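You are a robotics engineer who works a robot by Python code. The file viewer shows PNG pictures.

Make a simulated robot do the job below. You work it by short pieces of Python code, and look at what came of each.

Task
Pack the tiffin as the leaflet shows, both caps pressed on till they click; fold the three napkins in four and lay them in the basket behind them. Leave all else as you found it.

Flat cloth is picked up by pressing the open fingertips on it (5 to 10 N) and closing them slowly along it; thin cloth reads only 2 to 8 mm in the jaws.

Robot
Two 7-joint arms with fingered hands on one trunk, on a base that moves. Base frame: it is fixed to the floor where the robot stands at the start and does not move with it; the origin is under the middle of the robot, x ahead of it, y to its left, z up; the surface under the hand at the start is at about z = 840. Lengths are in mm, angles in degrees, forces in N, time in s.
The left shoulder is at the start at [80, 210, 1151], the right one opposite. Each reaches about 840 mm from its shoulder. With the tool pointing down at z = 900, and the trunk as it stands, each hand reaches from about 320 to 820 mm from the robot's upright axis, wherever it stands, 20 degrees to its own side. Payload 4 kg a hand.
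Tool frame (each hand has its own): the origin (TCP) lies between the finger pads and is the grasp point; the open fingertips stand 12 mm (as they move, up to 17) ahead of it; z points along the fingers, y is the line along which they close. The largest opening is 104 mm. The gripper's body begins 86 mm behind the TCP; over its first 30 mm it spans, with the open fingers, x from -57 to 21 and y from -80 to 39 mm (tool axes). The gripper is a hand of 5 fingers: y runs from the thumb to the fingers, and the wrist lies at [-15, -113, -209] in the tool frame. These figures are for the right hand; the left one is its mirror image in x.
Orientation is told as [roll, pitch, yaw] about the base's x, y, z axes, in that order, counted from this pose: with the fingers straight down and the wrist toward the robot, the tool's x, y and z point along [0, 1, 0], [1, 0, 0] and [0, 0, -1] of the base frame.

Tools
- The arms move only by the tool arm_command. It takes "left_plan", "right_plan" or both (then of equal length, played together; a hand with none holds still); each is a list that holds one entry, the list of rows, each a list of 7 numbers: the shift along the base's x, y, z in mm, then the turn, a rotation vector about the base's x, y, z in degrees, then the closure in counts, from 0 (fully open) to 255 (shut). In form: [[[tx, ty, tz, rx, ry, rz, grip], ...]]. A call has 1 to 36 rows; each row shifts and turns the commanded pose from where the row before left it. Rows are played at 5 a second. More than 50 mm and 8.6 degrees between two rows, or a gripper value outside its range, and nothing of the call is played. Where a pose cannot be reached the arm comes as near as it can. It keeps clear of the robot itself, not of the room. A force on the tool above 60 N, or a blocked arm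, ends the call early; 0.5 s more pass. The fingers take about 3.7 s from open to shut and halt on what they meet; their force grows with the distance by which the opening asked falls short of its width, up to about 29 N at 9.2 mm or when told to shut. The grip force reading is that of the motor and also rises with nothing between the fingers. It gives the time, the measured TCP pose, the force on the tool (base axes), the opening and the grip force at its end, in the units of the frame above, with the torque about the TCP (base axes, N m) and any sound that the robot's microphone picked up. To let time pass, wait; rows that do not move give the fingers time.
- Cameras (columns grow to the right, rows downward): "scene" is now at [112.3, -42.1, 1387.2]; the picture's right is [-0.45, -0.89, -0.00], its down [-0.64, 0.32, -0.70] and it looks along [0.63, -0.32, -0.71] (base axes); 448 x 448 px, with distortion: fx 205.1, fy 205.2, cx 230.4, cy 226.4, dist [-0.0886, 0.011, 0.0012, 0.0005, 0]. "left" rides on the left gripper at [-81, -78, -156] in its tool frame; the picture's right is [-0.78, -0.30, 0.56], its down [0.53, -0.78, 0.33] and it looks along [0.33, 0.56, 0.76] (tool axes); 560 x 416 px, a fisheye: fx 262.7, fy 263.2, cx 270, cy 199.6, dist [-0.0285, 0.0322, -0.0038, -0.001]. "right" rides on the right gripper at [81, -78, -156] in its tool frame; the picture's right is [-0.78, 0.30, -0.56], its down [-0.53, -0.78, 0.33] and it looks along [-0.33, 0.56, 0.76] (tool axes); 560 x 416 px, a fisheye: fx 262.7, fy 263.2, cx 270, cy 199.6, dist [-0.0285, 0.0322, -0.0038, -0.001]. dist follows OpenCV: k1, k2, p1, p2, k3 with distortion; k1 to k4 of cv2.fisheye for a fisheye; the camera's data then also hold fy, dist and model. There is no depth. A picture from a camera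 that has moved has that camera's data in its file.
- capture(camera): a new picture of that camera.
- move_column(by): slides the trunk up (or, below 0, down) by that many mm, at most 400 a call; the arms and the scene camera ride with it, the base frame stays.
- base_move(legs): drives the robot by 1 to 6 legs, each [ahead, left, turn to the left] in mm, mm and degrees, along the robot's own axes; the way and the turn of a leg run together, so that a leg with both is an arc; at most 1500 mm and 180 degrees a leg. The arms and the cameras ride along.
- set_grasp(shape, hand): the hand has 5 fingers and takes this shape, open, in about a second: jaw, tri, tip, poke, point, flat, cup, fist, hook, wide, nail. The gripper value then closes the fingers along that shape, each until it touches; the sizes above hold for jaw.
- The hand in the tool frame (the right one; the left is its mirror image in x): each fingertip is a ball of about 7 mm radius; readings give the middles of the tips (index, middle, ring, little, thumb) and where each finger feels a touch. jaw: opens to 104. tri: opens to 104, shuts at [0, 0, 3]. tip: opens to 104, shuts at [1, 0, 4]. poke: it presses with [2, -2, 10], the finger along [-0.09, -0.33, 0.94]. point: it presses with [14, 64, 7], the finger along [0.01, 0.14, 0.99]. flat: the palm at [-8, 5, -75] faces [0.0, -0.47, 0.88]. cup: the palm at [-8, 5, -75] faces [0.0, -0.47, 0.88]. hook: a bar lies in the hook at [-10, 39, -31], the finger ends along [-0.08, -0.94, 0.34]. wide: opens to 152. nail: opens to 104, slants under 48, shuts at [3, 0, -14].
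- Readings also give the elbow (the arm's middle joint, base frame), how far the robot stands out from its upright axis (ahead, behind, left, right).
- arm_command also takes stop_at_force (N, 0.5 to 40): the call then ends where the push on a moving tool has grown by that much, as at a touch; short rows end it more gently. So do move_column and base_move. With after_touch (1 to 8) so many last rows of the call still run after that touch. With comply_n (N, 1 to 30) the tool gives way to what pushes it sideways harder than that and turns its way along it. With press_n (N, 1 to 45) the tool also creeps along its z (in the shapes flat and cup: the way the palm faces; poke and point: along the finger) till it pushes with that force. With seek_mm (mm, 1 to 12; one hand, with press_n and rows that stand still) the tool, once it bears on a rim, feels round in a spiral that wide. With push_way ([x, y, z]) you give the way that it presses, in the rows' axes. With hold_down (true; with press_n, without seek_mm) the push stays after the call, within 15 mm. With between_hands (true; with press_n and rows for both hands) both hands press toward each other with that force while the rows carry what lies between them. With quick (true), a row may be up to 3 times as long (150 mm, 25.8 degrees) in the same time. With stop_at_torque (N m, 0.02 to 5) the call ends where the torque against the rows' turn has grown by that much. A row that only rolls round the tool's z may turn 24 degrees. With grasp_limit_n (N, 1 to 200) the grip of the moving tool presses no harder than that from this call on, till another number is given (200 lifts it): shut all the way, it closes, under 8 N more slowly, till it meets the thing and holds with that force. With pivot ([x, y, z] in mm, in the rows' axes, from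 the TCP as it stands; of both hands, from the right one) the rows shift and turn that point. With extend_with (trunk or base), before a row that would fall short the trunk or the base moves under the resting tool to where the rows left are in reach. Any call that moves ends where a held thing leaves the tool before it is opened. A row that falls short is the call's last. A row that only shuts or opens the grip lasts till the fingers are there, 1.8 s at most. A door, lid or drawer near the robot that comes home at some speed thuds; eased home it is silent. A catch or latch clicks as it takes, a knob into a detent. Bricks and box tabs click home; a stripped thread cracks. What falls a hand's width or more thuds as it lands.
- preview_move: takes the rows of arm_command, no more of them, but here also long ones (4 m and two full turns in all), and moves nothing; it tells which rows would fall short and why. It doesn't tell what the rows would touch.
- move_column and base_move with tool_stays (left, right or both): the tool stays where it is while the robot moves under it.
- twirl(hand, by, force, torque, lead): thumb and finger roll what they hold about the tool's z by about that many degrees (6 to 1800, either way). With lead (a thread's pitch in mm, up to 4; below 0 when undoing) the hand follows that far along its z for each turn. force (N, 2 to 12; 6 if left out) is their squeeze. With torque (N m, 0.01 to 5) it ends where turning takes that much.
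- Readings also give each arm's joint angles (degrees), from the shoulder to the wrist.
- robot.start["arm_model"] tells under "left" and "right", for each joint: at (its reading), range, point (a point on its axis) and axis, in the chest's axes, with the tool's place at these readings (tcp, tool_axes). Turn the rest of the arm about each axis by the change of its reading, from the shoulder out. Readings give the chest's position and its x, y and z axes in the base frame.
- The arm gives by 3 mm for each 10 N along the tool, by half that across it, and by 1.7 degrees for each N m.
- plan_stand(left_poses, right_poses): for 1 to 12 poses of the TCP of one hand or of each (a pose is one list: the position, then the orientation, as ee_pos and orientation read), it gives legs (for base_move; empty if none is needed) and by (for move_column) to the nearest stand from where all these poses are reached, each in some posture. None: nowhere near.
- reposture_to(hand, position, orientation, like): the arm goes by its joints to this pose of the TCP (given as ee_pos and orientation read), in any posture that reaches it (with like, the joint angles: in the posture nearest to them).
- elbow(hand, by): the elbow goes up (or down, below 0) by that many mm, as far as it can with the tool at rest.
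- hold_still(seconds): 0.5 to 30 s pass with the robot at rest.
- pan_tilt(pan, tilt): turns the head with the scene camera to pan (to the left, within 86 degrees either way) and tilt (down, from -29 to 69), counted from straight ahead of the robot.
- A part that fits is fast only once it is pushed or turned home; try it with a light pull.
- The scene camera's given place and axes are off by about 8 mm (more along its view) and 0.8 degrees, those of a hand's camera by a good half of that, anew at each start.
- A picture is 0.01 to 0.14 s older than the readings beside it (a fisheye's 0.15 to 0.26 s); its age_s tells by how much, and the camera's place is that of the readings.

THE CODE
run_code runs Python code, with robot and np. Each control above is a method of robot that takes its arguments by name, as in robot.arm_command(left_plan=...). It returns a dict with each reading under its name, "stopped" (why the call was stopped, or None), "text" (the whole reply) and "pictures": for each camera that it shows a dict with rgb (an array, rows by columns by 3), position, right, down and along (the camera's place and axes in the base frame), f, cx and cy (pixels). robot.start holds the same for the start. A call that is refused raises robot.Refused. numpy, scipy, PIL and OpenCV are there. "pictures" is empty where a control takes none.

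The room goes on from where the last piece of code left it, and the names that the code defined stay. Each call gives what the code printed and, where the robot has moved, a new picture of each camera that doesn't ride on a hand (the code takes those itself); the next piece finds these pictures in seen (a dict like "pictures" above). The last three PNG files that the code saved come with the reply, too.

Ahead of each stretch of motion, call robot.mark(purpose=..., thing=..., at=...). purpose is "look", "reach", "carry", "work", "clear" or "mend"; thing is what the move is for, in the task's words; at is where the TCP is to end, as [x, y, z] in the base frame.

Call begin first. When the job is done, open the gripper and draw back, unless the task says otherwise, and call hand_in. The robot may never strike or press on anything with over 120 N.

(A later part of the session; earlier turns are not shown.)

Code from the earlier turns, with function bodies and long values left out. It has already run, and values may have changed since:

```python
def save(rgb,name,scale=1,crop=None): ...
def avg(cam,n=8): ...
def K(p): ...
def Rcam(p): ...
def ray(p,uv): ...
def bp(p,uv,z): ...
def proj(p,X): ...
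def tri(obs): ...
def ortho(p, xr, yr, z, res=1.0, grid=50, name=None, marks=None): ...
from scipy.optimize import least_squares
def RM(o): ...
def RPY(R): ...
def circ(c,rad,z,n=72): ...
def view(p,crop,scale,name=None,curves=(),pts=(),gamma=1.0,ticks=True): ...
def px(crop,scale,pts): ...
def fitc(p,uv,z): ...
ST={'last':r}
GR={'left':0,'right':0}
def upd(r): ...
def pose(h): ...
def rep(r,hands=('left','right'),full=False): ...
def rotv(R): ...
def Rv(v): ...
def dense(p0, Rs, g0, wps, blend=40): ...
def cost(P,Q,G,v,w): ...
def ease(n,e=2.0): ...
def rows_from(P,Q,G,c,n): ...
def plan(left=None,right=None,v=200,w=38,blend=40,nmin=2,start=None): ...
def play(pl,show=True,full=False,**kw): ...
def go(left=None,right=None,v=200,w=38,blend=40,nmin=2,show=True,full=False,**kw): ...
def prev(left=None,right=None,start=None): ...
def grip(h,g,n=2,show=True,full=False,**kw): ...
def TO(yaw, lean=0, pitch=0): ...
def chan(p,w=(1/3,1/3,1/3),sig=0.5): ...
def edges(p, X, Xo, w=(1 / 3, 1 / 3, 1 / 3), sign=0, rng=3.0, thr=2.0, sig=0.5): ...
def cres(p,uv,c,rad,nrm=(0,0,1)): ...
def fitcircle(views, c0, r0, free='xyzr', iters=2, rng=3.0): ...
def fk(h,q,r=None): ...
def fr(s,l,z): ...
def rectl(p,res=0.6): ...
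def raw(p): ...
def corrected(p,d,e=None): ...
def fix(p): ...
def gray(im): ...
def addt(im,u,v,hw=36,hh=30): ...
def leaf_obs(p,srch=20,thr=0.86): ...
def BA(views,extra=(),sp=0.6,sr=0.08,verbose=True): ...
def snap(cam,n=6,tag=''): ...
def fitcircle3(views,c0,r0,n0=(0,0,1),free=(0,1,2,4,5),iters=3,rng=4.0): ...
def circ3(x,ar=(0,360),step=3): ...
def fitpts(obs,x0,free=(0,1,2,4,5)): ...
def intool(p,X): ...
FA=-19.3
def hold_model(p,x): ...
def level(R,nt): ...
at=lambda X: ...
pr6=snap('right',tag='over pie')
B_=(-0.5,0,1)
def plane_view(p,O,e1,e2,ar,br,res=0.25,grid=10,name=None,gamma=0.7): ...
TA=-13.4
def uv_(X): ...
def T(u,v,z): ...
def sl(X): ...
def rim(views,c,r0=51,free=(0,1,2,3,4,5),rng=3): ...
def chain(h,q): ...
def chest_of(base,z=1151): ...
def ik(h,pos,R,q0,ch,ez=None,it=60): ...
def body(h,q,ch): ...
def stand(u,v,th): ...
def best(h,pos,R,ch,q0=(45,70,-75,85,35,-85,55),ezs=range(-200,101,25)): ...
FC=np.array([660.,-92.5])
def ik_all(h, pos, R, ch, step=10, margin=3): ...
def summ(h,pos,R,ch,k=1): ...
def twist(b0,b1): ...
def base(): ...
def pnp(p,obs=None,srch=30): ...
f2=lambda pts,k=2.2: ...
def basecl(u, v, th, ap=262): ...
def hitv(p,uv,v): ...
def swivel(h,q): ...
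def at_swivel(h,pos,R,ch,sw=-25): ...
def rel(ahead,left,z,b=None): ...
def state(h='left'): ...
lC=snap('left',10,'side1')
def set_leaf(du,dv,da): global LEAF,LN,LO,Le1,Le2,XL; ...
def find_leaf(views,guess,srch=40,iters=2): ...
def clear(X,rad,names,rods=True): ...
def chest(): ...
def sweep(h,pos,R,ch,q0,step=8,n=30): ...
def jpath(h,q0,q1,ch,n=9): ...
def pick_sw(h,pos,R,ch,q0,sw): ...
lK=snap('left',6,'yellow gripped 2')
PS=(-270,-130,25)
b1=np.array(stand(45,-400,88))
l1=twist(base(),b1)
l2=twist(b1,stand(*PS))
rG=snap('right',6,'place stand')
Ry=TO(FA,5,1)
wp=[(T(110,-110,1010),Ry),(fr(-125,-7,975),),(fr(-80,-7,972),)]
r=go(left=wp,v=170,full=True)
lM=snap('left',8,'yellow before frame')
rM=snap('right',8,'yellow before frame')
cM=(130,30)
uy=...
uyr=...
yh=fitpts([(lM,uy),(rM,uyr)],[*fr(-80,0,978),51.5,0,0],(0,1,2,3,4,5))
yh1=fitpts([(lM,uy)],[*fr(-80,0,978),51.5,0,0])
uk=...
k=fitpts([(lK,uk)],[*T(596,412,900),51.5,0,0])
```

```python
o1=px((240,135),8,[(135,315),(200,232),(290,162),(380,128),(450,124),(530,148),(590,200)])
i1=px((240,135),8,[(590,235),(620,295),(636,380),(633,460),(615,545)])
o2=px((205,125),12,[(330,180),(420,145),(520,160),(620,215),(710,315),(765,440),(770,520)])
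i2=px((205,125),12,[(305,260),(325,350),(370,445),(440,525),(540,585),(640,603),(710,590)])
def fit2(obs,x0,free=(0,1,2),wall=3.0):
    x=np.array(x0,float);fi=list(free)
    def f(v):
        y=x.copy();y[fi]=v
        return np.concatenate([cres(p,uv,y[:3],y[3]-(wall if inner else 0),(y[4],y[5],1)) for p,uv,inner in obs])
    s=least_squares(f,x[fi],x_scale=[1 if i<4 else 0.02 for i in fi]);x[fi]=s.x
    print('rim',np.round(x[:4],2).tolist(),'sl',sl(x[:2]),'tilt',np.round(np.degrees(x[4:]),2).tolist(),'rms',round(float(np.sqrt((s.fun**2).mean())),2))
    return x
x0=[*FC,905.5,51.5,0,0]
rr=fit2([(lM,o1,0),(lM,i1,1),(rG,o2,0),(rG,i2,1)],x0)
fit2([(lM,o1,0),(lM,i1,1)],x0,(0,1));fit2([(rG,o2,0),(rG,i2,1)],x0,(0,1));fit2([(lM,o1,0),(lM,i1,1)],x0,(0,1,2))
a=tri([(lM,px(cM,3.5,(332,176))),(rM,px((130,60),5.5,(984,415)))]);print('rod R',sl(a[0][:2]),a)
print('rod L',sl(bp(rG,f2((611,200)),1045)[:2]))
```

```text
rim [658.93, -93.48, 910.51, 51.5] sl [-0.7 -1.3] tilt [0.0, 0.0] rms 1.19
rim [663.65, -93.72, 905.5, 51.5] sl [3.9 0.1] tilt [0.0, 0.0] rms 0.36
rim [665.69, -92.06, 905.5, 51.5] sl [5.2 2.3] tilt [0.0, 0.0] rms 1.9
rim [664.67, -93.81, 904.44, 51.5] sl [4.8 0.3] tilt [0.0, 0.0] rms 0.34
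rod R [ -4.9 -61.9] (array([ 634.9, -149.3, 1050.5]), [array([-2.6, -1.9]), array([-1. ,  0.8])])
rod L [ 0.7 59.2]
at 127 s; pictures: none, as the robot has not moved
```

```python
RC=np.array([664.,-93.6])
yh1[4:]=[0,np.radians(1.3)]
ct,nt=hold_model(lM,yh1);Rl=level(lM['R'],nt);print(RPY(Rl))
at=lambda X:np.array(X)-Rl@ct
r=go(left=[(at(fr(-45,0,981)),Rl),(at([*RC,978]),),(at([*RC,970]),)],v=60,blend=5,full=True);state()
lN=snap('left',6,'yellow over red');rN=snap('right',6)
c=lN['tcp']+lN['R']@ct
view(lN,(170,130,400,350),5,'a.png',gamma=0.7,curves=[circ(c,51.5,c[2]),circ(RC,51.5,905)])
view(rN,(190,90,310,210),8,'b.png',gamma=0.7);
```

```text
[  6.2  -0.6 -19.4]
  > left joints allow a turn about the tool's z of: [130.0, -50.0]
left pos [663.2, -101.4, 959.5] ori [6.2, -0.8, -19.4] F [0.4, 0.3, -1.2] T [-0.07, 0.09, 0.02] gap 95.3 gf 14.2
    left_touch [[-6.6, 46.5, -1.3], [10.8, 48.9, 4.2], [26.0, 44.9, -0.3], None, [1.0, -52.6, -6.5]]
   tips [[-5.6, 50.5, 3.6], [10.6, 52.8, 4.2], [27.3, 49.9, 0.0], [43.6, 45.6, -13.6], [-1.1, -62.0, 1.2]] 
    q [-8.6, 84.8, -102.8, 61.1, 53.3, -83.2, 93.8] elbow [659.0, 204.0, 1241.0]
t 129.7 base [246.5, 291.5, -37.9] chest [248.8, 288.3, 1263.3]
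stand [-267.3 -129.2] 24.5 tcp [229.1 156.5 959.5] elbow [ 154.2 -139.6 1241. ] sw 8 {'leaf': (24, 'fing'), 'wall': (372, 'fing'), 'arm': 244, 'table': 284, 'rod': (18, 'palm')} out [640.0, 270.0, 280.0, 550.0]
at 130 s; pictures: scene, a.png, b.png
```

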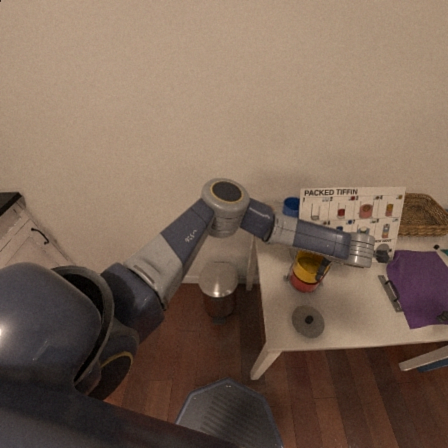

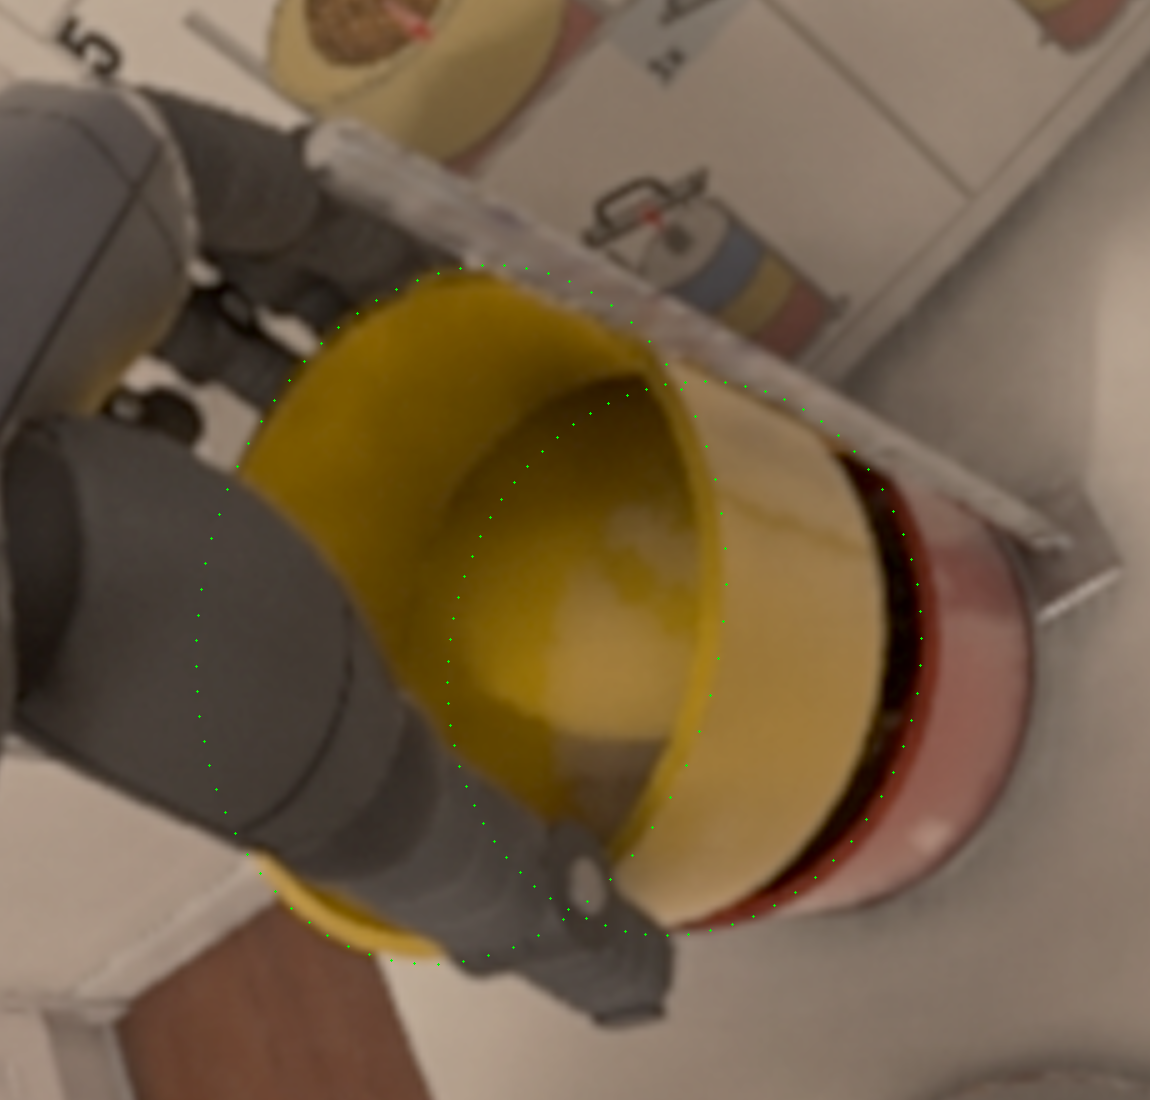

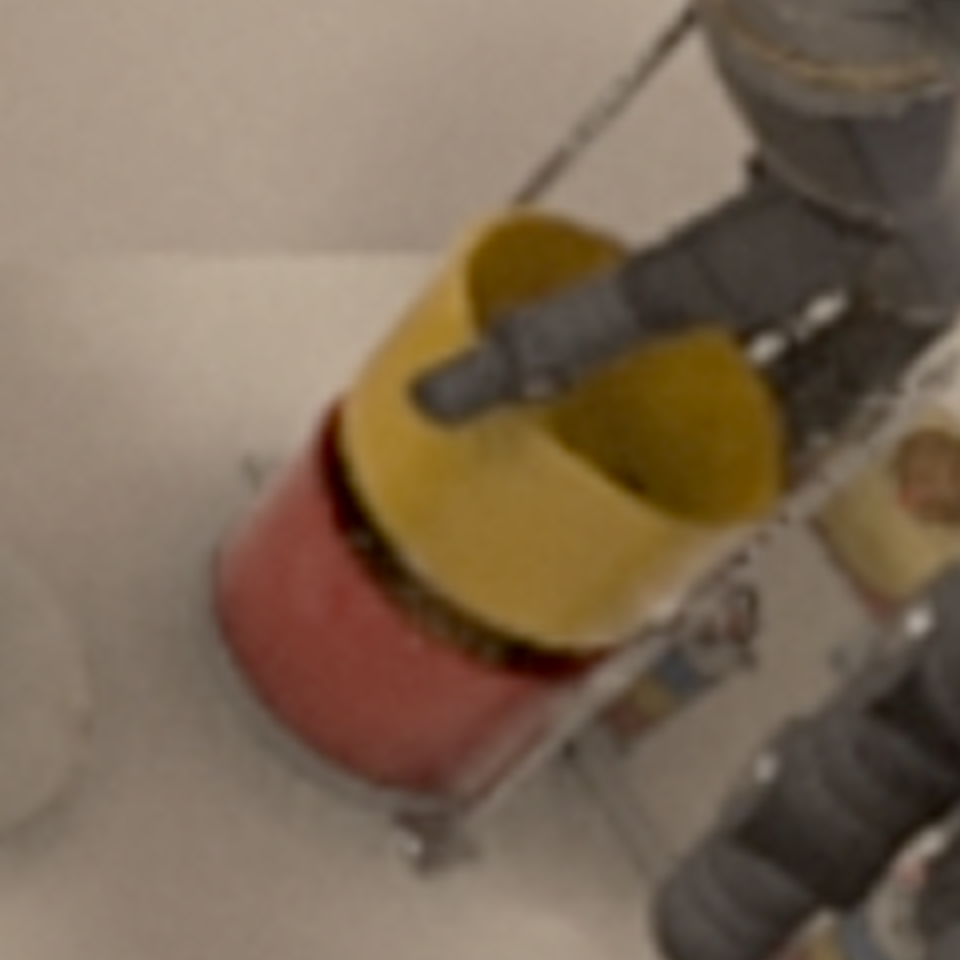

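```python
cN=(170,130)
oR=px(cN,5,[(938,640),(928,545),(905,490),(921,760),(870,850),(780,910),(700,932)])
iR=px(cN,5,[(921,640),(908,540),(903,750),(850,832)])
sh=px(cN,5,[(835,452),(875,540),(887,650),(865,760),(800,850),(730,902),(670,922)])
ry=px(cN,5,[(240,468),(340,330),(470,268),(665,360),(705,460),(722,570),(712,690),(680,790),(255,862),(330,935),(420,960)])
x0=[*RC,905,51.5,0,0]
rr=fit2([(lN,oR,0),(lN,iR,1)],x0,(0,1))
rr=fit2([(lN,oR,0),(lN,iR,1),(lM,o1,0),(lM,i1,1)],x0,(0,1,2))
fit2([(lN,oR,0),(lN,iR,1),(lM,o1,0),(lM,i1,1)],x0,(0,1,2,3))
yy=fit2([(lN,ry,0)],[*RC,970,51.5,0,0],(0,1,2,4,5))
for z in (914,917): fit2([(lN,sh,0)],[*RC,z,51.5,0,0],(0,1))
ys=fit2([(lN,sh,0)],[*RC,916,51.5,0,0],(0,1,2))
cR=(190,90)
ysr=px(cR,8,[(340,430),(365,505),(420,575),(490,625),(560,648),(610,648)]);rir=px(cR,8,[(322,445),(335,505),(385,575),(460,640),(540,672),(590,668)])
fit2([(rN,ysr,0)],[*RC,916,51.5,0,0],(0,1));fit2([(rN,rir,1)],x0,(0,1));
```

```text
rim [661.69, -96.33, 905.0, 51.5] sl [ 2.9 -3.1] tilt [0.0, 0.0] rms 0.53
rim [661.15, -94.86, 907.29, 51.5] sl [ 1.9 -1.8] tilt [0.0, 0.0] rms 1.32
rim [655.94, -97.96, 913.87, 48.47] sl [-2.  -6.5] tilt [0.0, 0.0] rms 1.2
rim [663.69, -93.69, 969.38, 51.5] sl [3.9 0.1] tilt [-0.01, 0.51] rms 0.36
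rim [666.61, -93.28, 914.0, 51.5] sl [6.5 1.5] tilt [0.0, 0.0] rms 0.41
rim [665.73, -94.07, 917.0, 51.5] sl [5.9 0.4] tilt [0.0, 0.0] rms 0.52
rim [668.08, -91.95, 908.98, 51.5] sl [7.4 3.2] tilt [0.0, 0.0] rms 0.31
rim [669.31, -89.85, 916.0, 51.5] sl [7.9 5.6] tilt [0.0, 0.0] rms 0.29
rim [668.35, -91.14, 905.0, 51.5] sl [7.4 4. ] tilt [0.0, 0.0] rms 1.25
at 130 s; pictures: none, as the robot has not moved
```

```python
d=fr(-1.5,-2.3,0)-fr(0,0,0)
rows=[[d[0],d[1],-1.5,0,0,0,255]]+[[0,0,-2.2,0,0,0,255]]*7
r=play({'left':rows},stop_at_force=5,full=True)
lO=snap('left',6,'yellow seated');rO=snap('right',6)
c=lO['tcp']+lO['R']@ct;print(c)
view(lO,(170,130,400,350),5,'a.png',gamma=0.7,curves=[circ(c,51.5,c[2])])
view(rO,(190,90,310,210),8,'b.png',gamma=0.7);
```

```text
STOPPED: stopped in row 8 (left hand): the force on the tool changed by as much as was asked; the commanded pose now lies on the row's line, as far along as the tool got
  > left joints allow a turn about the tool's z of: [130.0, -50.0]
  > stopped in row 8 (left hand): the force on the tool changed by as much as was asked; the commanded pose now lies on the row's line, as far along as the tool got
left pos [660.8, -102.9, 947.5] ori [6.1, -0.6, -19.4] F [1.9, -0.4, 0.9] T [0.01, 0.28, 0.05] gap 96.2 gf 14.4
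    left_touch [[-5.2, 46.6, -4.3], [11.5, 47.9, 3.8], [25.7, 45.0, 1.4], None, [-0.1, -52.5, -7.2]]
   tips [[-4.9, 51.7, 4.2], [10.6, 52.8, 4.2], [26.9, 49.7, 0.6], [43.6, 45.6, -13.6], [-1.1, -62.0, 1.2]] 
    q [-9.5, 84.5, -104.3, 60.1, 54.1, -81.9, 94.6] elbow [656.0, 201.0, 1236.0]
t 132.0 base [246.5, 291.5, -37.9] chest [248.7, 288.5, 1260.0]
[661.2 -95.5 958.2]
at 132 s; pictures: scene, a.png, b.png
```

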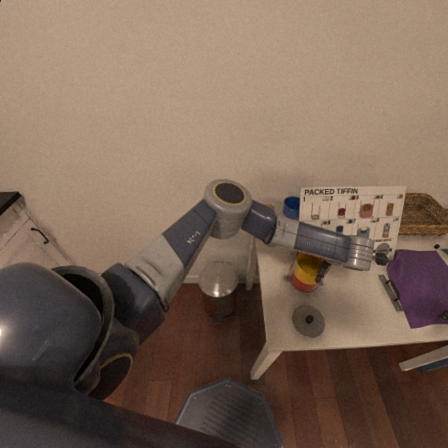

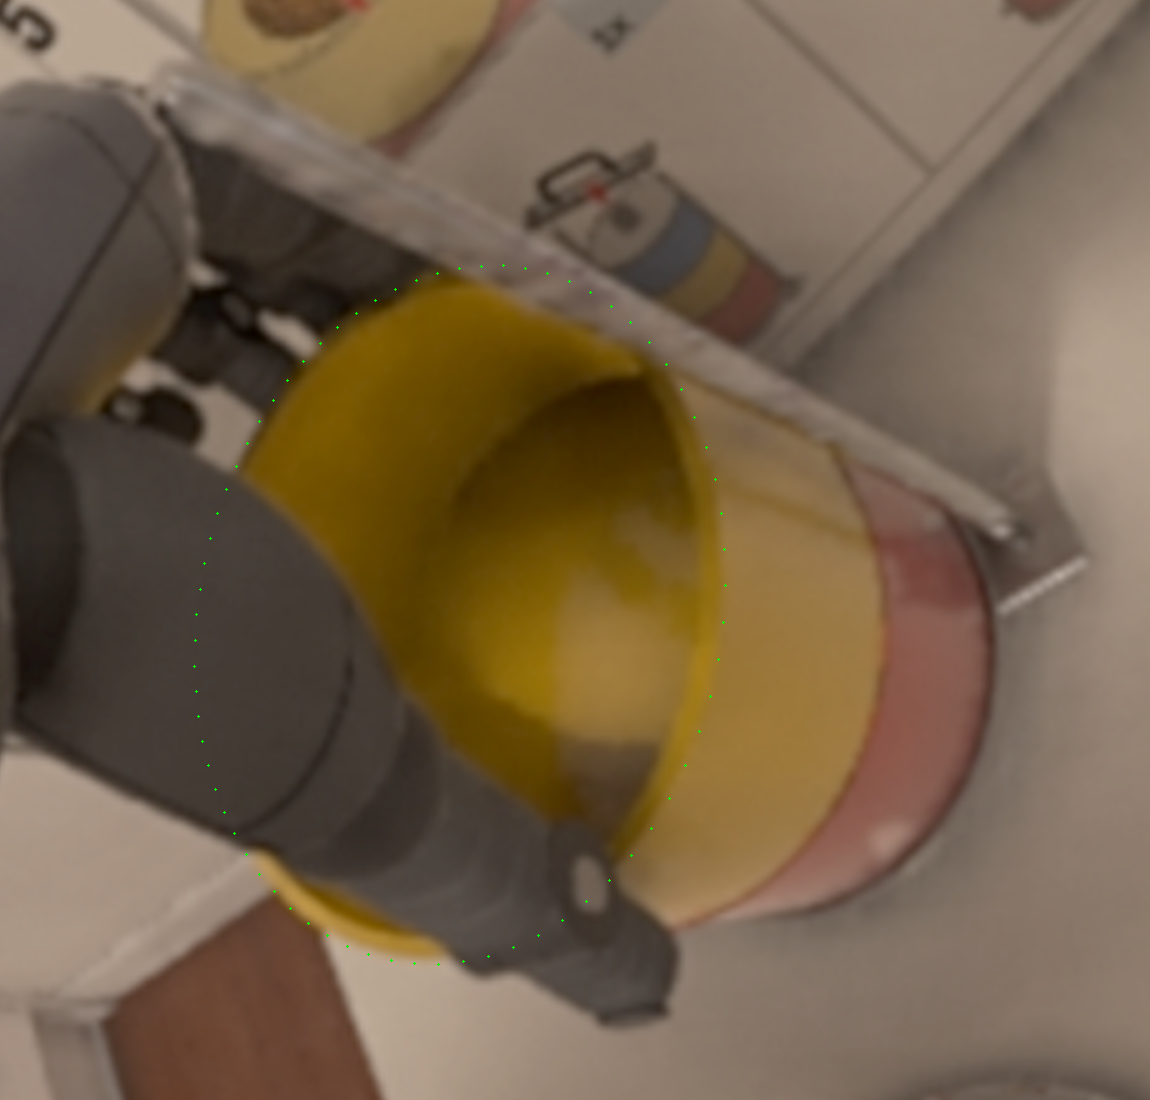

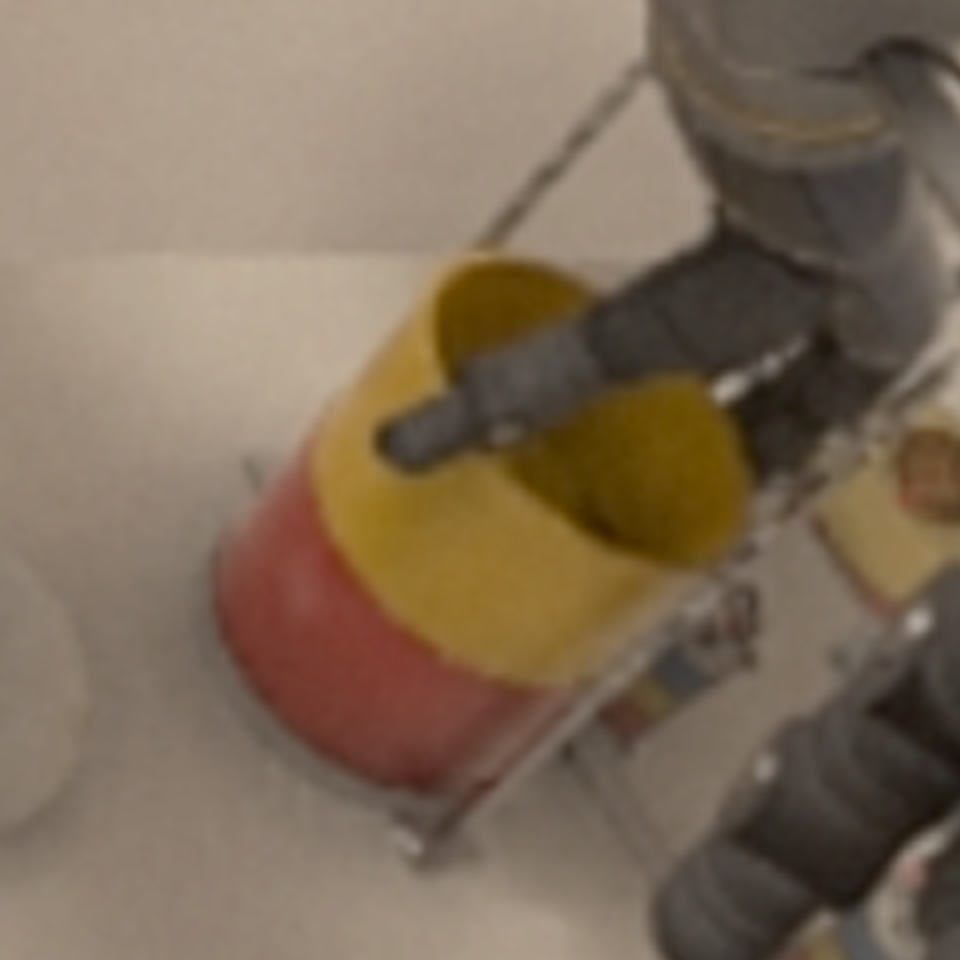

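```python
robot.mark(purpose="clear",thing="yellow tin",at=T(110,60,1010).tolist())
r=grip('left',52,n=1,show=False);print(r['left_finger_gap'],r.get('left_touch'))
p,R=pose('left')
r=go(left=[(p+[0,0,40],R),(fr(-115,-7,1000),),(T(100,60,1010),TO(TA-20,6,0))],v=150,blend=20,full=True);state()
lP=snap('left',8,'after yellow');rP=snap('right',8)
view(lP,(0,0,560,416),2.2,'a.png',gamma=0.7);view(rP,(190,90,310,210),8,'b.png',gamma=0.7);
def follow(h,wps,ch,q0,sw=None,verbose=True):
    q=np.array(q0,float)
    for X,R in wps:
        q,e=ik(h,X,R,q,ch,None,80)
        if e>1: print('  FAIL',uv_(X),np.round(q),round(e));continue
        ss=sweep(h,X,R,ch,q,8,14);sws=[swivel(h,s) for s in ss]
        if sw is not None: q=ss[int(np.argmin(np.abs((np.array(sws)-sw+180)%360-180)))]
        print(' ',uv_(X),'sw',round(swivel(h,q)),'range',round(min(sws)),round(max(sws)),np.round(q),clear(*body(h,q,ch)))
    return q
for st,zt in (((35,-290,72),1280),((-10,-290,58),1260)):
    ch=chest_of(stand(*st),zt);print(st,zt,basecl(*st))
    follow('left',[(fr(0,0,925),TO(TA-25,10)),(fr(0,0,1100),TO(TA-30,6)),(T(400,40,1100),TO(TA-45,6)),(T(560,50,980),TO(TA-55,6)),(T(603,61,858),TO(TA-55,10)),(T(590,182,960),TO(TA-80,4)),(T(590,182,889),TO(TA-80,4)),(T(578,302,875),TO(TA-80,4,5))],ch,ST['last']['left_joint angles'],0)
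```

```text
121.9 None
  > left joints allow a turn about the tool's z of: [240.0, -90.0]
left pos [559.9, 23.0, 1010.1] ori [6.3, 0.0, -33.4] F [0.3, 0.9, -0.7] T [-0.09, 0.0, 0.02] gap 121.9 gf 0.1
   tips [[-6.1, 67.3, -1.9], [11.7, 67.1, -1.2], [28.9, 68.1, -4.7], [42.7, 62.8, -23.4], [-1.2, -66.6, -2.9]] 
    q [3.6, 93.4, -100.9, 105.9, 56.5, -95.4, 106.4] elbow [698.0, 256.0, 1280.0]
t 136.0 base [246.5, 291.5, -37.9] chest [248.5, 289.0, 1258.2]
stand [-267.3 -129.2] 24.5 tcp [  99.8   59.4 1010.1] elbow [ 180.1 -199.3 1280. ] sw 9 {'leaf': (165, 'fing'), 'wall': (444, 'elbow'), 'arm': 361, 'table': 336, 'rod': (59, 'fing')} out [490.0, 270.0, 310.0, 550.0]
(35, -290, 72) 1280 (27, 37, 77)
  [223.9 148.6 925. ] sw 1 range -20 52 [   1.   76. -103.   75.   54. -103.  122.] {'leaf': (11, 'fing'), 'wall': (251, 'elbow'), 'arm': 100, 'table': 249, 'rod': (16, 'palm')}
  [ 223.9  148.6 1100. ] sw 6 range 6 44 [   6.   97.  -92.   88.   68. -113.  116.] {'leaf': (95, 'fing'), 'wall': (224, 'elbow'), 'arm': 166, 'table': 402, 'rod': (69, 'fing')}
  [ 400.   40. 1100.] sw 1 range -15 33 [ 56.  94. -85. 123.  60. -99.  88.] {'leaf': (23, 'fing'), 'wall': (71, 'elbow'), 'arm': 219, 'table': 426, 'rod': (149, 'thumb')}
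  [560.  50. 980.] sw 2 range -71 58 [  78.   82. -103.  103.   45.  -59.   55.] {'leaf': (50, 'cam'), 'wall': (38, 'fing'), 'arm': 139, 'table': 307, 'rod': (192, 'cam')}
  [603.  61. 858.] sw 3 range -73 48 [  72.   69. -113.   83.   31.  -47.   56.] {'leaf': (79, 'cam'), 'wall': (-3, 'fing'), 'arm': 128, 'table': 183, 'rod': (203, 'cam')}
  [590. 182. 960.] sw -1 range -68 54 [ 58.  78. -97.  67.  75. -43.   5.] {'leaf': (33, 'cam'), 'wall': (27, 'fing'), 'arm': 123, 'table': 285, 'rod': (231, 'cam')}
  [590. 182. 889.] sw -2 range -78 51 [  55.   71. -100.   60.   72.  -36.    2.] {'leaf': (56, 'cam'), 'wall': (27, 'fing'), 'arm': 114, 'table': 214, 'rod': (221, 'cam')}
  [578. 302. 875.] sw -1 range -88 52 [ 29.  69. -94.  25.  91. -28. -16.] {'leaf': (29, 'cam'), 'wall': (39, 'fing'), 'arm': 72, 'table': 189, 'rod': (218, 'cam')}
(-10, -290, 58) 1260 (30, 93, 137)
  [223.9 148.6 925. ] sw -3 range -62 53 [ -10.   76.  -96.   66.   48. -101.  108.] {'leaf': (11, 'fing'), 'wall': (288, 'elbow'), 'arm': 153, 'table': 249, 'rod': (16, 'palm')}
  [ 223.9  148.6 1100. ] sw -2 range -2 46 [  -5.   93.  -84.   77.   57. -112.  100.] {'leaf': (95, 'fing'), 'wall': (260, 'elbow'), 'arm': 184, 'table': 366, 'rod': (69, 'fing')}
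  [ 400.   40. 1100.] sw 1 range -31 33 [ 41.  96. -84. 108.  61. -92.  76.] {'leaf': (23, 'fing'), 'wall': (121, 'elbow'), 'arm': 219, 'table': 426, 'rod': (149, 'thumb')}
  [560.  50. 980.] sw -1 range -74 57 [ 55.  82. -97.  86.  53. -58.  44.] {'leaf': (50, 'cam'), 'wall': (38, 'fing'), 'arm': 139, 'table': 307, 'rod': (192, 'cam')}
  [603.  61. 858.] sw 1 range -75 51 [  48.   71. -104.   66.   43.  -44.   42.] {'leaf': (79, 'cam'), 'wall': (-3, 'fing'), 'arm': 128, 'table': 183, 'rod': (203, 'cam')}
  [590. 182. 960.] sw 3 range -82 55 [ 30.  82. -96.  41.  94. -43. -14.] {'leaf': (33, 'cam'), 'wall': (27, 'fing'), 'arm': 123, 'table': 285, 'rod': (231, 'cam')}
  [590. 182. 889.] sw 1 range -79 53 [ 27.  74. -96.  33.  95. -37. -21.] {'leaf': (56, 'cam'), 'wall': (27, 'fing'), 'arm': 114, 'table': 214, 'rod': (221, 'cam')}
  FAIL [578. 302. 875.] [ -7.  75. -74.   4. 115. -37. -58.] 98
at 136 s; pictures: scene, a.png, b.png
```

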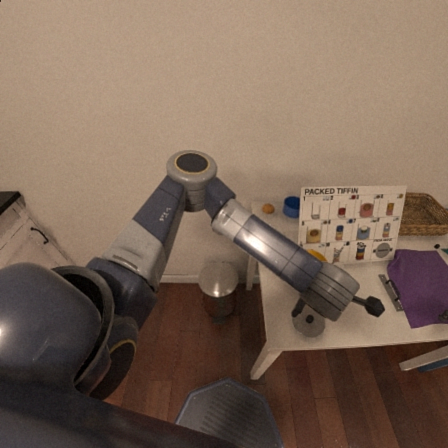

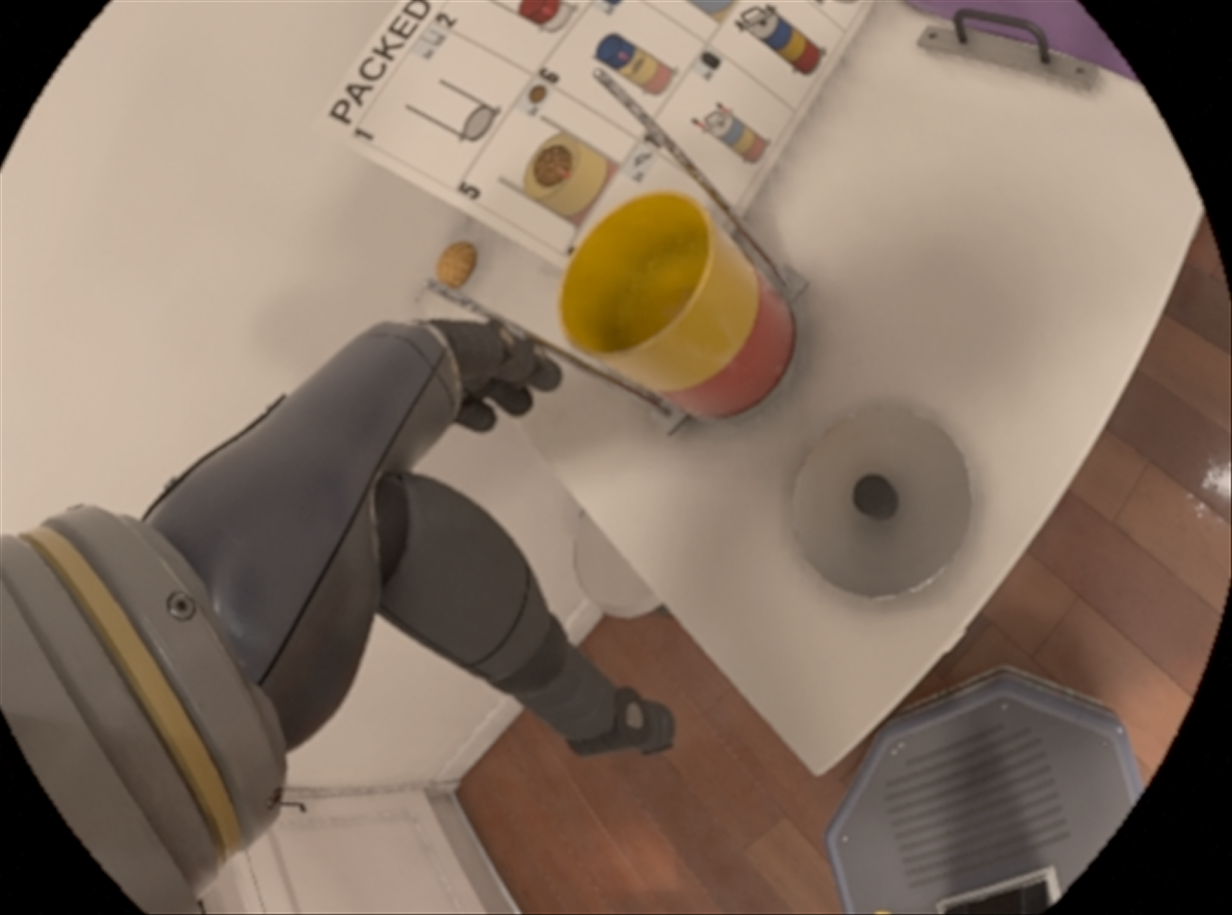

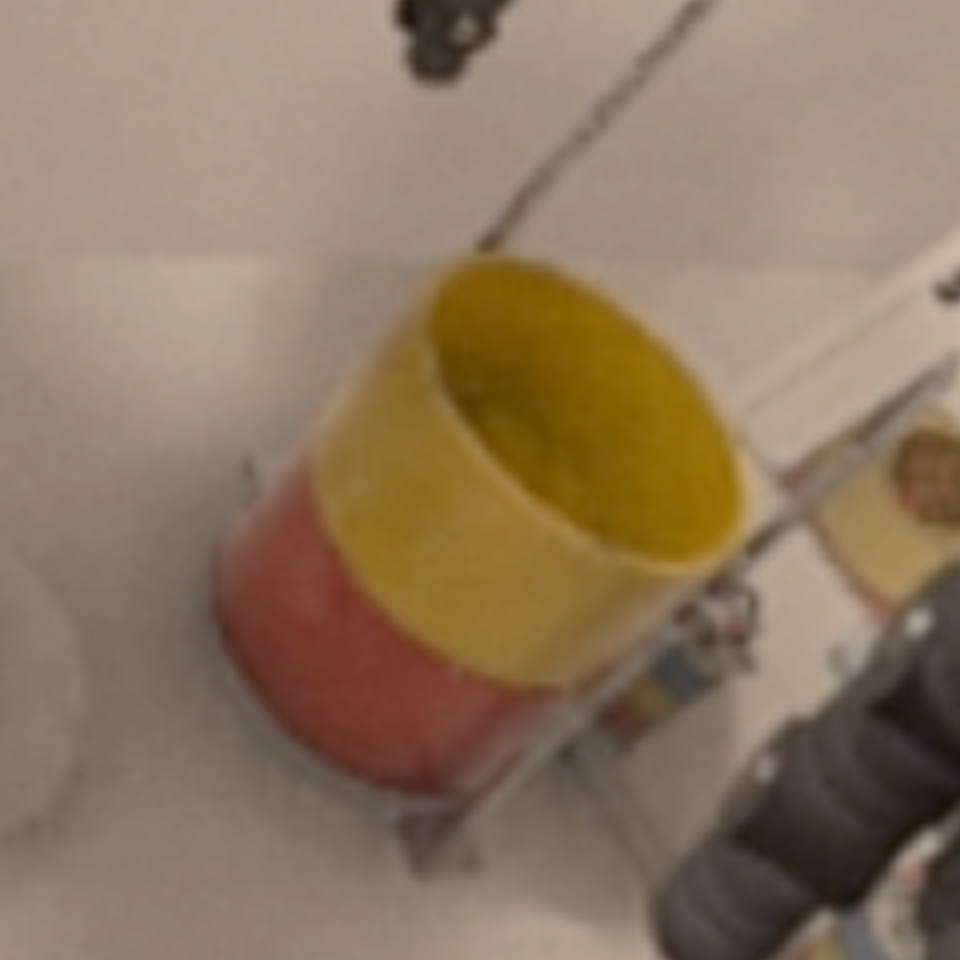

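```python
def arc_clear(b0,tw,n=12):
    out=[]
    for t in np.linspace(0,1,n):
        a=np.radians(tw[2]*t);V=np.eye(2) if abs(a)<1e-6 else np.array([[np.sin(a),-(1-np.cos(a))],[1-np.cos(a),np.sin(a)]])/a
        xy=np.array(b0[:2])+Rv([0,0,b0[2]])[:2,:2]@V@(np.array(tw[:2])*t);U=uv_(xy)
        out.append(basecl(U[0],U[1],TA-(b0[2]+tw[2]*t)))
    return np.min(out,0)
S3=(30,-294,70);b1=np.array(stand(-130,-265,48));l1=twist(base(),b1);l2=twist(b1,stand(*S3))
print(arc_clear(base(),twist(base(),stand(*S3))),arc_clear(base(),l1),arc_clear(b1,l2))
robot.mark(purpose="reach",thing="second pastry",at=T(603,61,857).tolist())
r=go(left=[(rel(397,324,1010),TO(base()[2]+15,6,0))],v=200,show=False)
r=upd(robot.set_grasp(shape='tip',hand='left'));GR['left']=0;state()
tw=twist(base(),stand(*S3))
legs=[tw.tolist()] if arc_clear(base(),tw).min()>18 else [l1.tolist(),l2.tolist()]
r=upd(robot.base_move(legs=legs));rep(r,['left'],True);state()
Rp2=TO(TA-50,10,0)
r=go(left=[(T(570,45,960),Rp2,45),(T(598,58,915),)],v=130,full=True);state()
lQ=snap('left',8,'over pie2');rQ=snap('right',6,'S3');sQ=snap('scene',6,'S3')
view(lQ,(0,0,560,416),2.2,'a.png',gamma=0.7);
```

```text
[27 46 87] [ 47 209 250] [29 46 87]
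stand [-267.3 -129.2] 24.5 tcp [ 228.8 -259.7 1009.8] elbow [  35.  -545.1 1321. ] sw 17 {'leaf': (359, 'fing'), 'wall': (371, 'fing'), 'arm': 455, 'table': 424, 'rod': (278, 'cam')} out [460.0, 270.0, 580.0, 550.0]
left pos [946.2, 32.8, 1009.4] ori [5.7, 0.0, -67.4] F [1.7, 1.0, -0.4] T [-0.11, 0.15, -0.05] gap 100.0 gf 0.1
   tips [[-1.2, 54.8, 3.7], [9.9, -3.8, -46.6], [25.3, -7.0, -54.5], [36.3, -10.0, -63.0], [0.1, -58.8, 2.0]] 
    q [82.0, 100.7, -106.9, 128.4, 47.9, -61.0, 75.6] elbow [1085.0, 349.1, 1321.0]
t 142.5 base [575.5, 378.3, -82.5] chest [573.3, 381.9, 1259.5]
stand [  32.6 -289.8] 69.1 tcp [ 473.3  -39.7 1009.4] elbow [ 535.  -379.5 1321. ] sw 17 {'leaf': (123, 'palm'), 'wall': (87, 'elbow'), 'arm': 221, 'table': 356, 'rod': (185, 'cam')} out [460.0, 270.0, 580.0, 550.0]
  > left joints allow a turn about the tool's z of: [30.0, -140.0]
left pos [1043.3, -91.5, 915.5] ori [10.1, -0.1, -63.5] F [1.8, -0.4, 0.3] T [0.08, 0.21, 0.0] gap 85.8 gf 0.1
   tips [[1.0, 50.5, 3.9], [9.9, -3.8, -46.6], [24.7, -7.2, -56.0], [36.5, -8.1, -62.4], [0.3, -50.8, 3.3]] 
    q [63.6, 86.9, -115.7, 88.9, 43.9, -50.9, 66.5] elbow [1081.0, 252.0, 1254.0]
t 145.5 base [575.6, 378.3, -82.5] chest [572.8, 381.5, 1261.8]
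stand [  32.7 -289.9] 69.1 tcp [596.5  58.8 915.5] elbow [ 553.6 -284.1 1254. ] sw 17 {'leaf': (47, 'cam'), 'wall': (0, 'fing'), 'arm': 113, 'table': 240, 'rod': (198, 'cam')} out [590.0, 270.0, 550.0, 550.0]
at 146 s; pictures: scene, a.png
```

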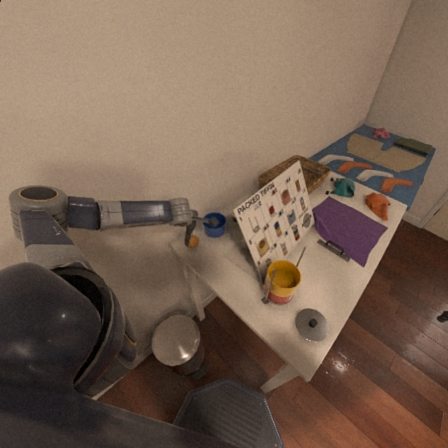

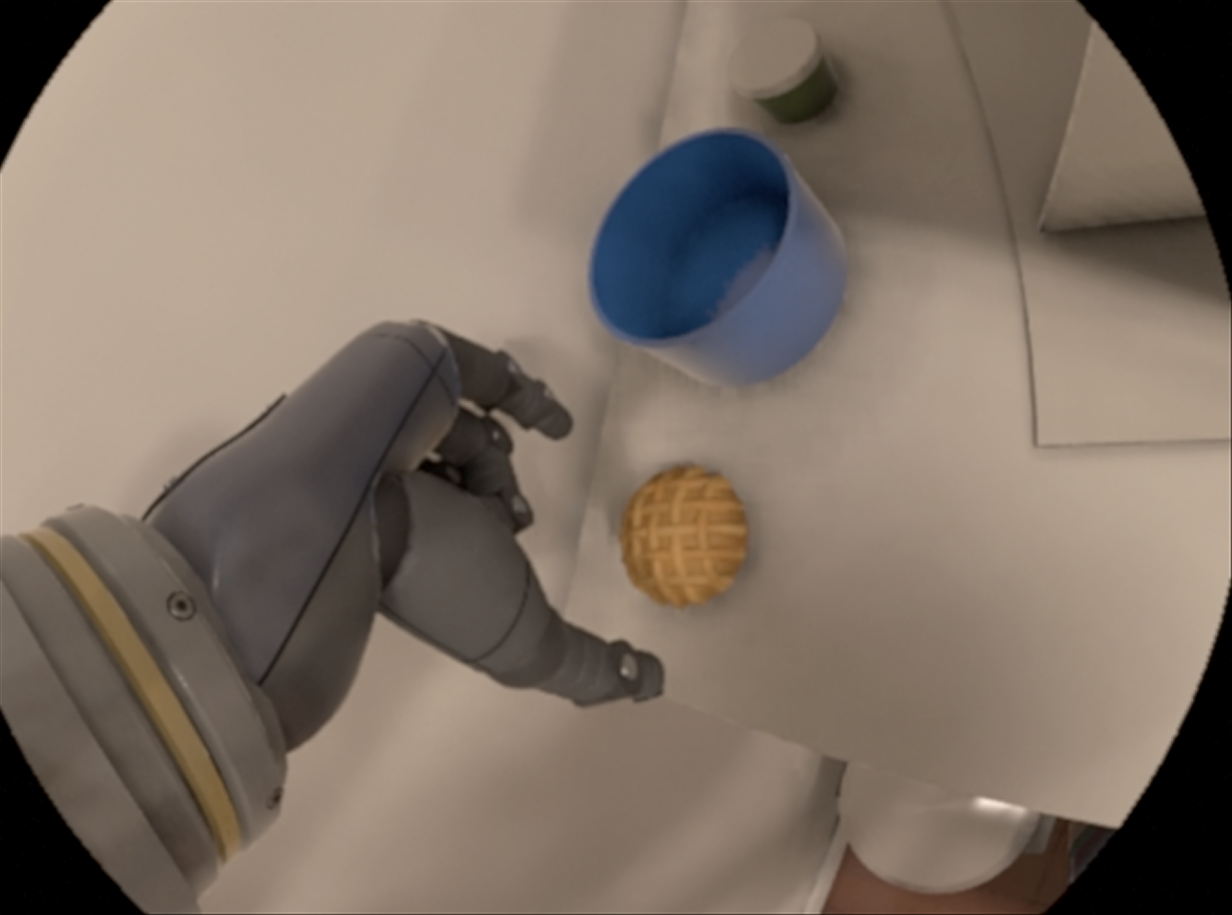

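```python
pie2=fitcircle([(lQ,B_,1,None),(lC,B_,1,(200,380))],T(603,61,855),30,'xyr',rng=5,iters=3);print(uv_(pie2[:3]))
pq=fitcircle([(lQ,B_,1,None)],pie2[:3],30.3,'xyr',rng=3,iters=3);print(uv_(pq[:3]))
p1=fitcircle([(pr6,B_,1,None)],(451.5,-279.5,855),30.3,'xyr',rng=3,iters=3)
blu=fit2([(lQ,f2([(588,270),(605,212),(660,150),(725,127),(770,143)]),0),(lQ,f2([(789,200),(778,255),(735,310),(660,339),(610,320)]),1)],[*T(597,182,900),51.5,0,0]);print(uv_(blu[:3]))
u=proj(lQ,pq[:3]).astype(int);view(lQ,(u[0]-45,u[1]-45,u[0]+45,u[1]+45),8,'a.png',curves=[circ(pq,pq[3],pq[2],36)],gamma=0.7);
```

```text
circle [1053.39, -100.5, 855.0, 29.81] n [73, 60] mad 0.52
[608.4  65.2 855. ]
circle [1052.51, -100.42, 855.0, 30.31] n [80] mad 0.47
[607.6  65.3 855. ]
circle [451.8, -279.61, 855.0, 31.44] n [103] mad 0.58
rim [1014.71, -212.27, 901.36, 51.5] sl [374.4   4.2] tilt [0.0, 0.0] rms 0.72
[596.7 182.9 901.4]
at 146 s; pictures: a.png
```

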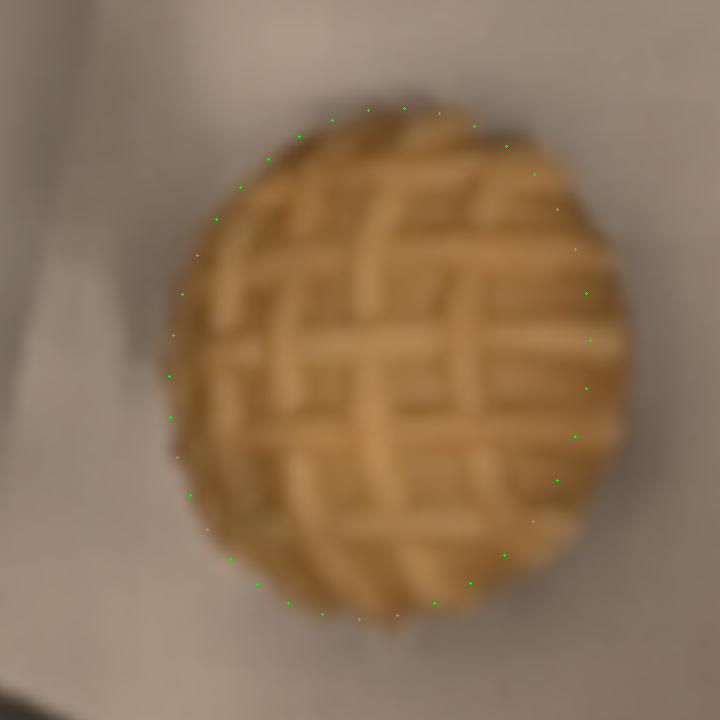

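```python
cq=(u[0]-45,u[1]-45)
nq=px(cq,8,[(400,105),(470,112),(560,160),(612,250),(634,350),(622,440),(580,520),(490,595),(395,625),(300,608)])
for z in (846,850): k=fitpts([(lQ,nq)],[*pq[:2],z,30,0,0],(0,1,3));print(uv_(k[:3]))
PC=T(605,63.5,0)
r=go(left=[([PC[0],PC[1],885],Rp2,55),([PC[0],PC[1],857],)],v=70,blend=8,full=True)
r=grip('left',255,n=1,grasp_limit_n=5,full=True)
lR=snap('left',3,'pie2 gripped')
view(lR,(180,130,400,370),4,'a.png',gamma=0.7);
```

```text
pts circle [1053.98, -101.08, 846.0, 32.11] tilt [0.0, 0.0] rms 0.49
[609.2  65.6 846. ]
pts circle [1051.23, -100.46, 850.0, 31.5] tilt [0.0, 0.0] rms 0.48
[606.3  65.6 850. ]
  > left joints allow a turn about the tool's z of: [20.0, -120.0]
left pos [1049.7, -97.6, 856.6] ori [10.1, -0.1, -63.5] F [1.0, 0.9, 0.7] T [-0.01, 0.11, 0.08] gap 80.6 gf 0.0
   tips [[0.6, 48.0, 4.1], [9.9, -3.8, -46.6], [25.1, -7.2, -54.6], [35.7, -7.7, -62.3], [0.3, -47.5, 2.8]] 
    q [61.3, 79.3, -118.9, 80.9, 37.4, -46.4, 68.3] elbow [1074.0, 241.0, 1213.0]
t 147.2 base [575.6, 378.3, -82.5] chest [572.9, 381.4, 1259.7]
  > left joints allow a turn about the tool's z of: [20.0, -120.0]
left pos [1049.9, -97.5, 856.6] ori [10.1, -0.1, -63.5] F [0.9, 1.0, 0.7] T [-0.01, 0.11, 0.08] gap 49.6 gf 5.0
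    left_mean force [0.99, 0.97, 0.69]
    left_touch [[0.2, 27.3, 3.6], None, None, None, [0.2, -27.4, 3.7]]
   tips [[-0.3, 32.2, 4.1], [9.0, -3.5, -52.4], [24.8, -6.9, -59.6], [35.8, -8.1, -65.2], [0.4, -32.6, 3.1]] 
    q [61.3, 79.3, -118.9, 80.9, 37.3, -46.4, 68.3] elbow [1074.0, 241.0, 1213.0]
t 149.3 base [575.6, 378.3, -82.5] chest [572.9, 381.4, 1259.7]
at 149 s; pictures: scene, a.png
```

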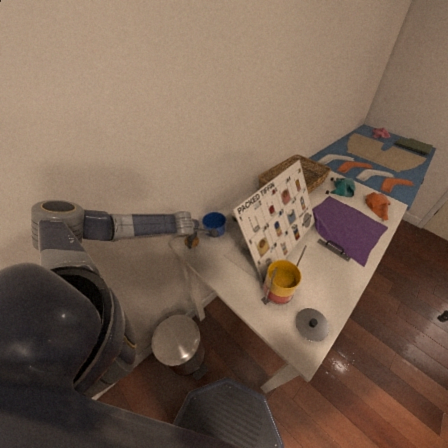

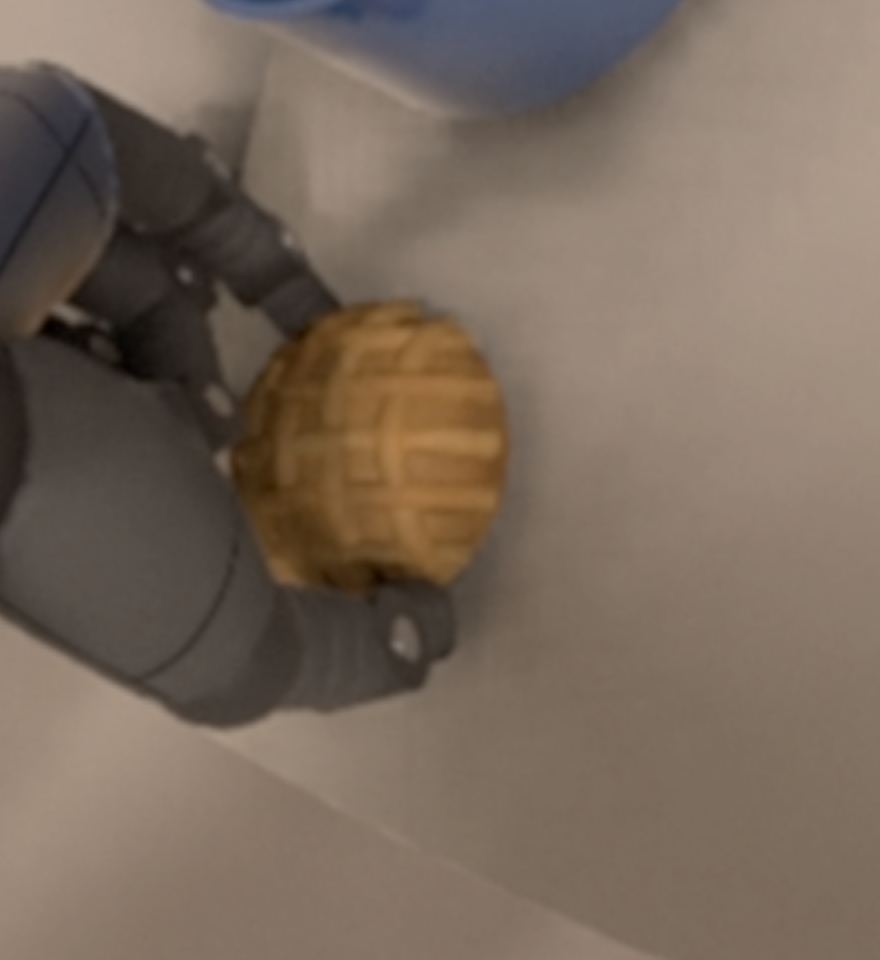

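```python
YC=np.array([661.5,-95.3]);FC=np.array([660.,-93.5])
Rp3=TO(TA-22,10,0)
robot.mark(purpose="carry",thing="second pastry",at=[*YC,920])
wp=[(T(595,55,950),Rp2),(T(430,15,1085),TO(TA-42,10,0)),(T(290,55,1092),TO(TA-28,10,0)),([*YC,1085],Rp3)]
follow('left',wp+[([*YC,920],Rp3)],chest(),ST['last']['left_joint angles'],10)
prev(left=wp+[([*YC,920],Rp3)])
r=go(left=wp,v=170,blend=40,full=True);state()
lS=snap('left',4,'pie2 over tin')
view(lS,(160,110,440,370),4,'a.png',gamma=0.7,curves=[circ(YC,51.5,958.5)]+[np.linspace(fr(0,l,850),fr(0,l,1047),30) for l in (-60.4,60.4)]);
```

```text
[595.  55. 950.] sw 12 range -61 57 [  66.   88. -109.   92.   47.  -56.   61.] {'leaf': (34, 'cam'), 'wall': (2, 'fing'), 'arm': 119, 'table': 274, 'rod': (201, 'cam')}
  [ 430.   15. 1085.] sw 10 range -16 33 [ 57. 103. -89. 120.  64. -94.  87.] {'leaf': (60, 'fing'), 'wall': (76, 'elbow'), 'arm': 207, 'table': 411, 'rod': (173, 'cam')}
  [ 290.   55. 1092.] sw 13 range 13 35 [  19.  105.  -92.  106.   78. -113.  120.] {'leaf': (44, 'fing'), 'wall': (164, 'elbow'), 'arm': 222, 'table': 416, 'rod': (63, 'thumb')}
  [ 226.   150.9 1085. ] sw 13 range 13 46 [  -2.  102.  -98.   76.   76. -113.  116.] {'leaf': (88, 'fing'), 'wall': (252, 'elbow'), 'arm': 178, 'table': 407, 'rod': (68, 'fing')}
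  [226.  150.9 920. ] sw 7 range -20 54 [  -4.   81. -105.   71.   61. -101.  122.] {'leaf': (7, 'fing'), 'wall': (261, 'elbow'), 'arm': 112, 'table': 244, 'rod': (17, 'palm')}
every row is in reach
left fingertips at the last pose, as now bent (base frame): [[688.0, -113.0, 916.0], [659.0, -93.0, 973.0], [665.0, -80.0, 983.0], [670.0, -71.0, 990.0], [635.0, -76.0, 917.0]]
  > left joints allow a turn about the tool's z of: [200.0, -50.0]
left pos [661.0, -95.2, 1084.9] ori [10.1, 0.2, -35.6] F [0.4, 1.1, -0.6] T [-0.12, 0.03, 0.07] gap 45.8 gf 5.0
    left_touch [[-0.7, 23.7, 3.9], None, None, None, [-0.3, -25.4, 2.7]]
   tips [[-1.1, 28.7, 4.4], [9.4, -2.5, -57.7], [24.4, -5.1, -63.7], [36.5, -6.3, -68.5], [-0.1, -30.4, 2.6]] 
    q [-1.7, 105.8, -102.8, 77.1, 81.4, -108.6, 116.7] elbow [839.0, 48.0, 1345.0]
t 153.6 base [575.6, 378.3, -82.5] chest [571.4, 380.9, 1259.4]
stand [  32.7 -289.9] 69.1 tcp [ 225.5  150.9 1084.9] elbow [ 365.5  -29.6 1345. ] sw 20 {'leaf': (88, 'fing'), 'wall': (253, 'elbow'), 'arm': 199, 'table': 410, 'rod': (67, 'thumb')} out [540.0, 270.0, 280.0, 550.0]
at 154 s; pictures: scene, a.png
```

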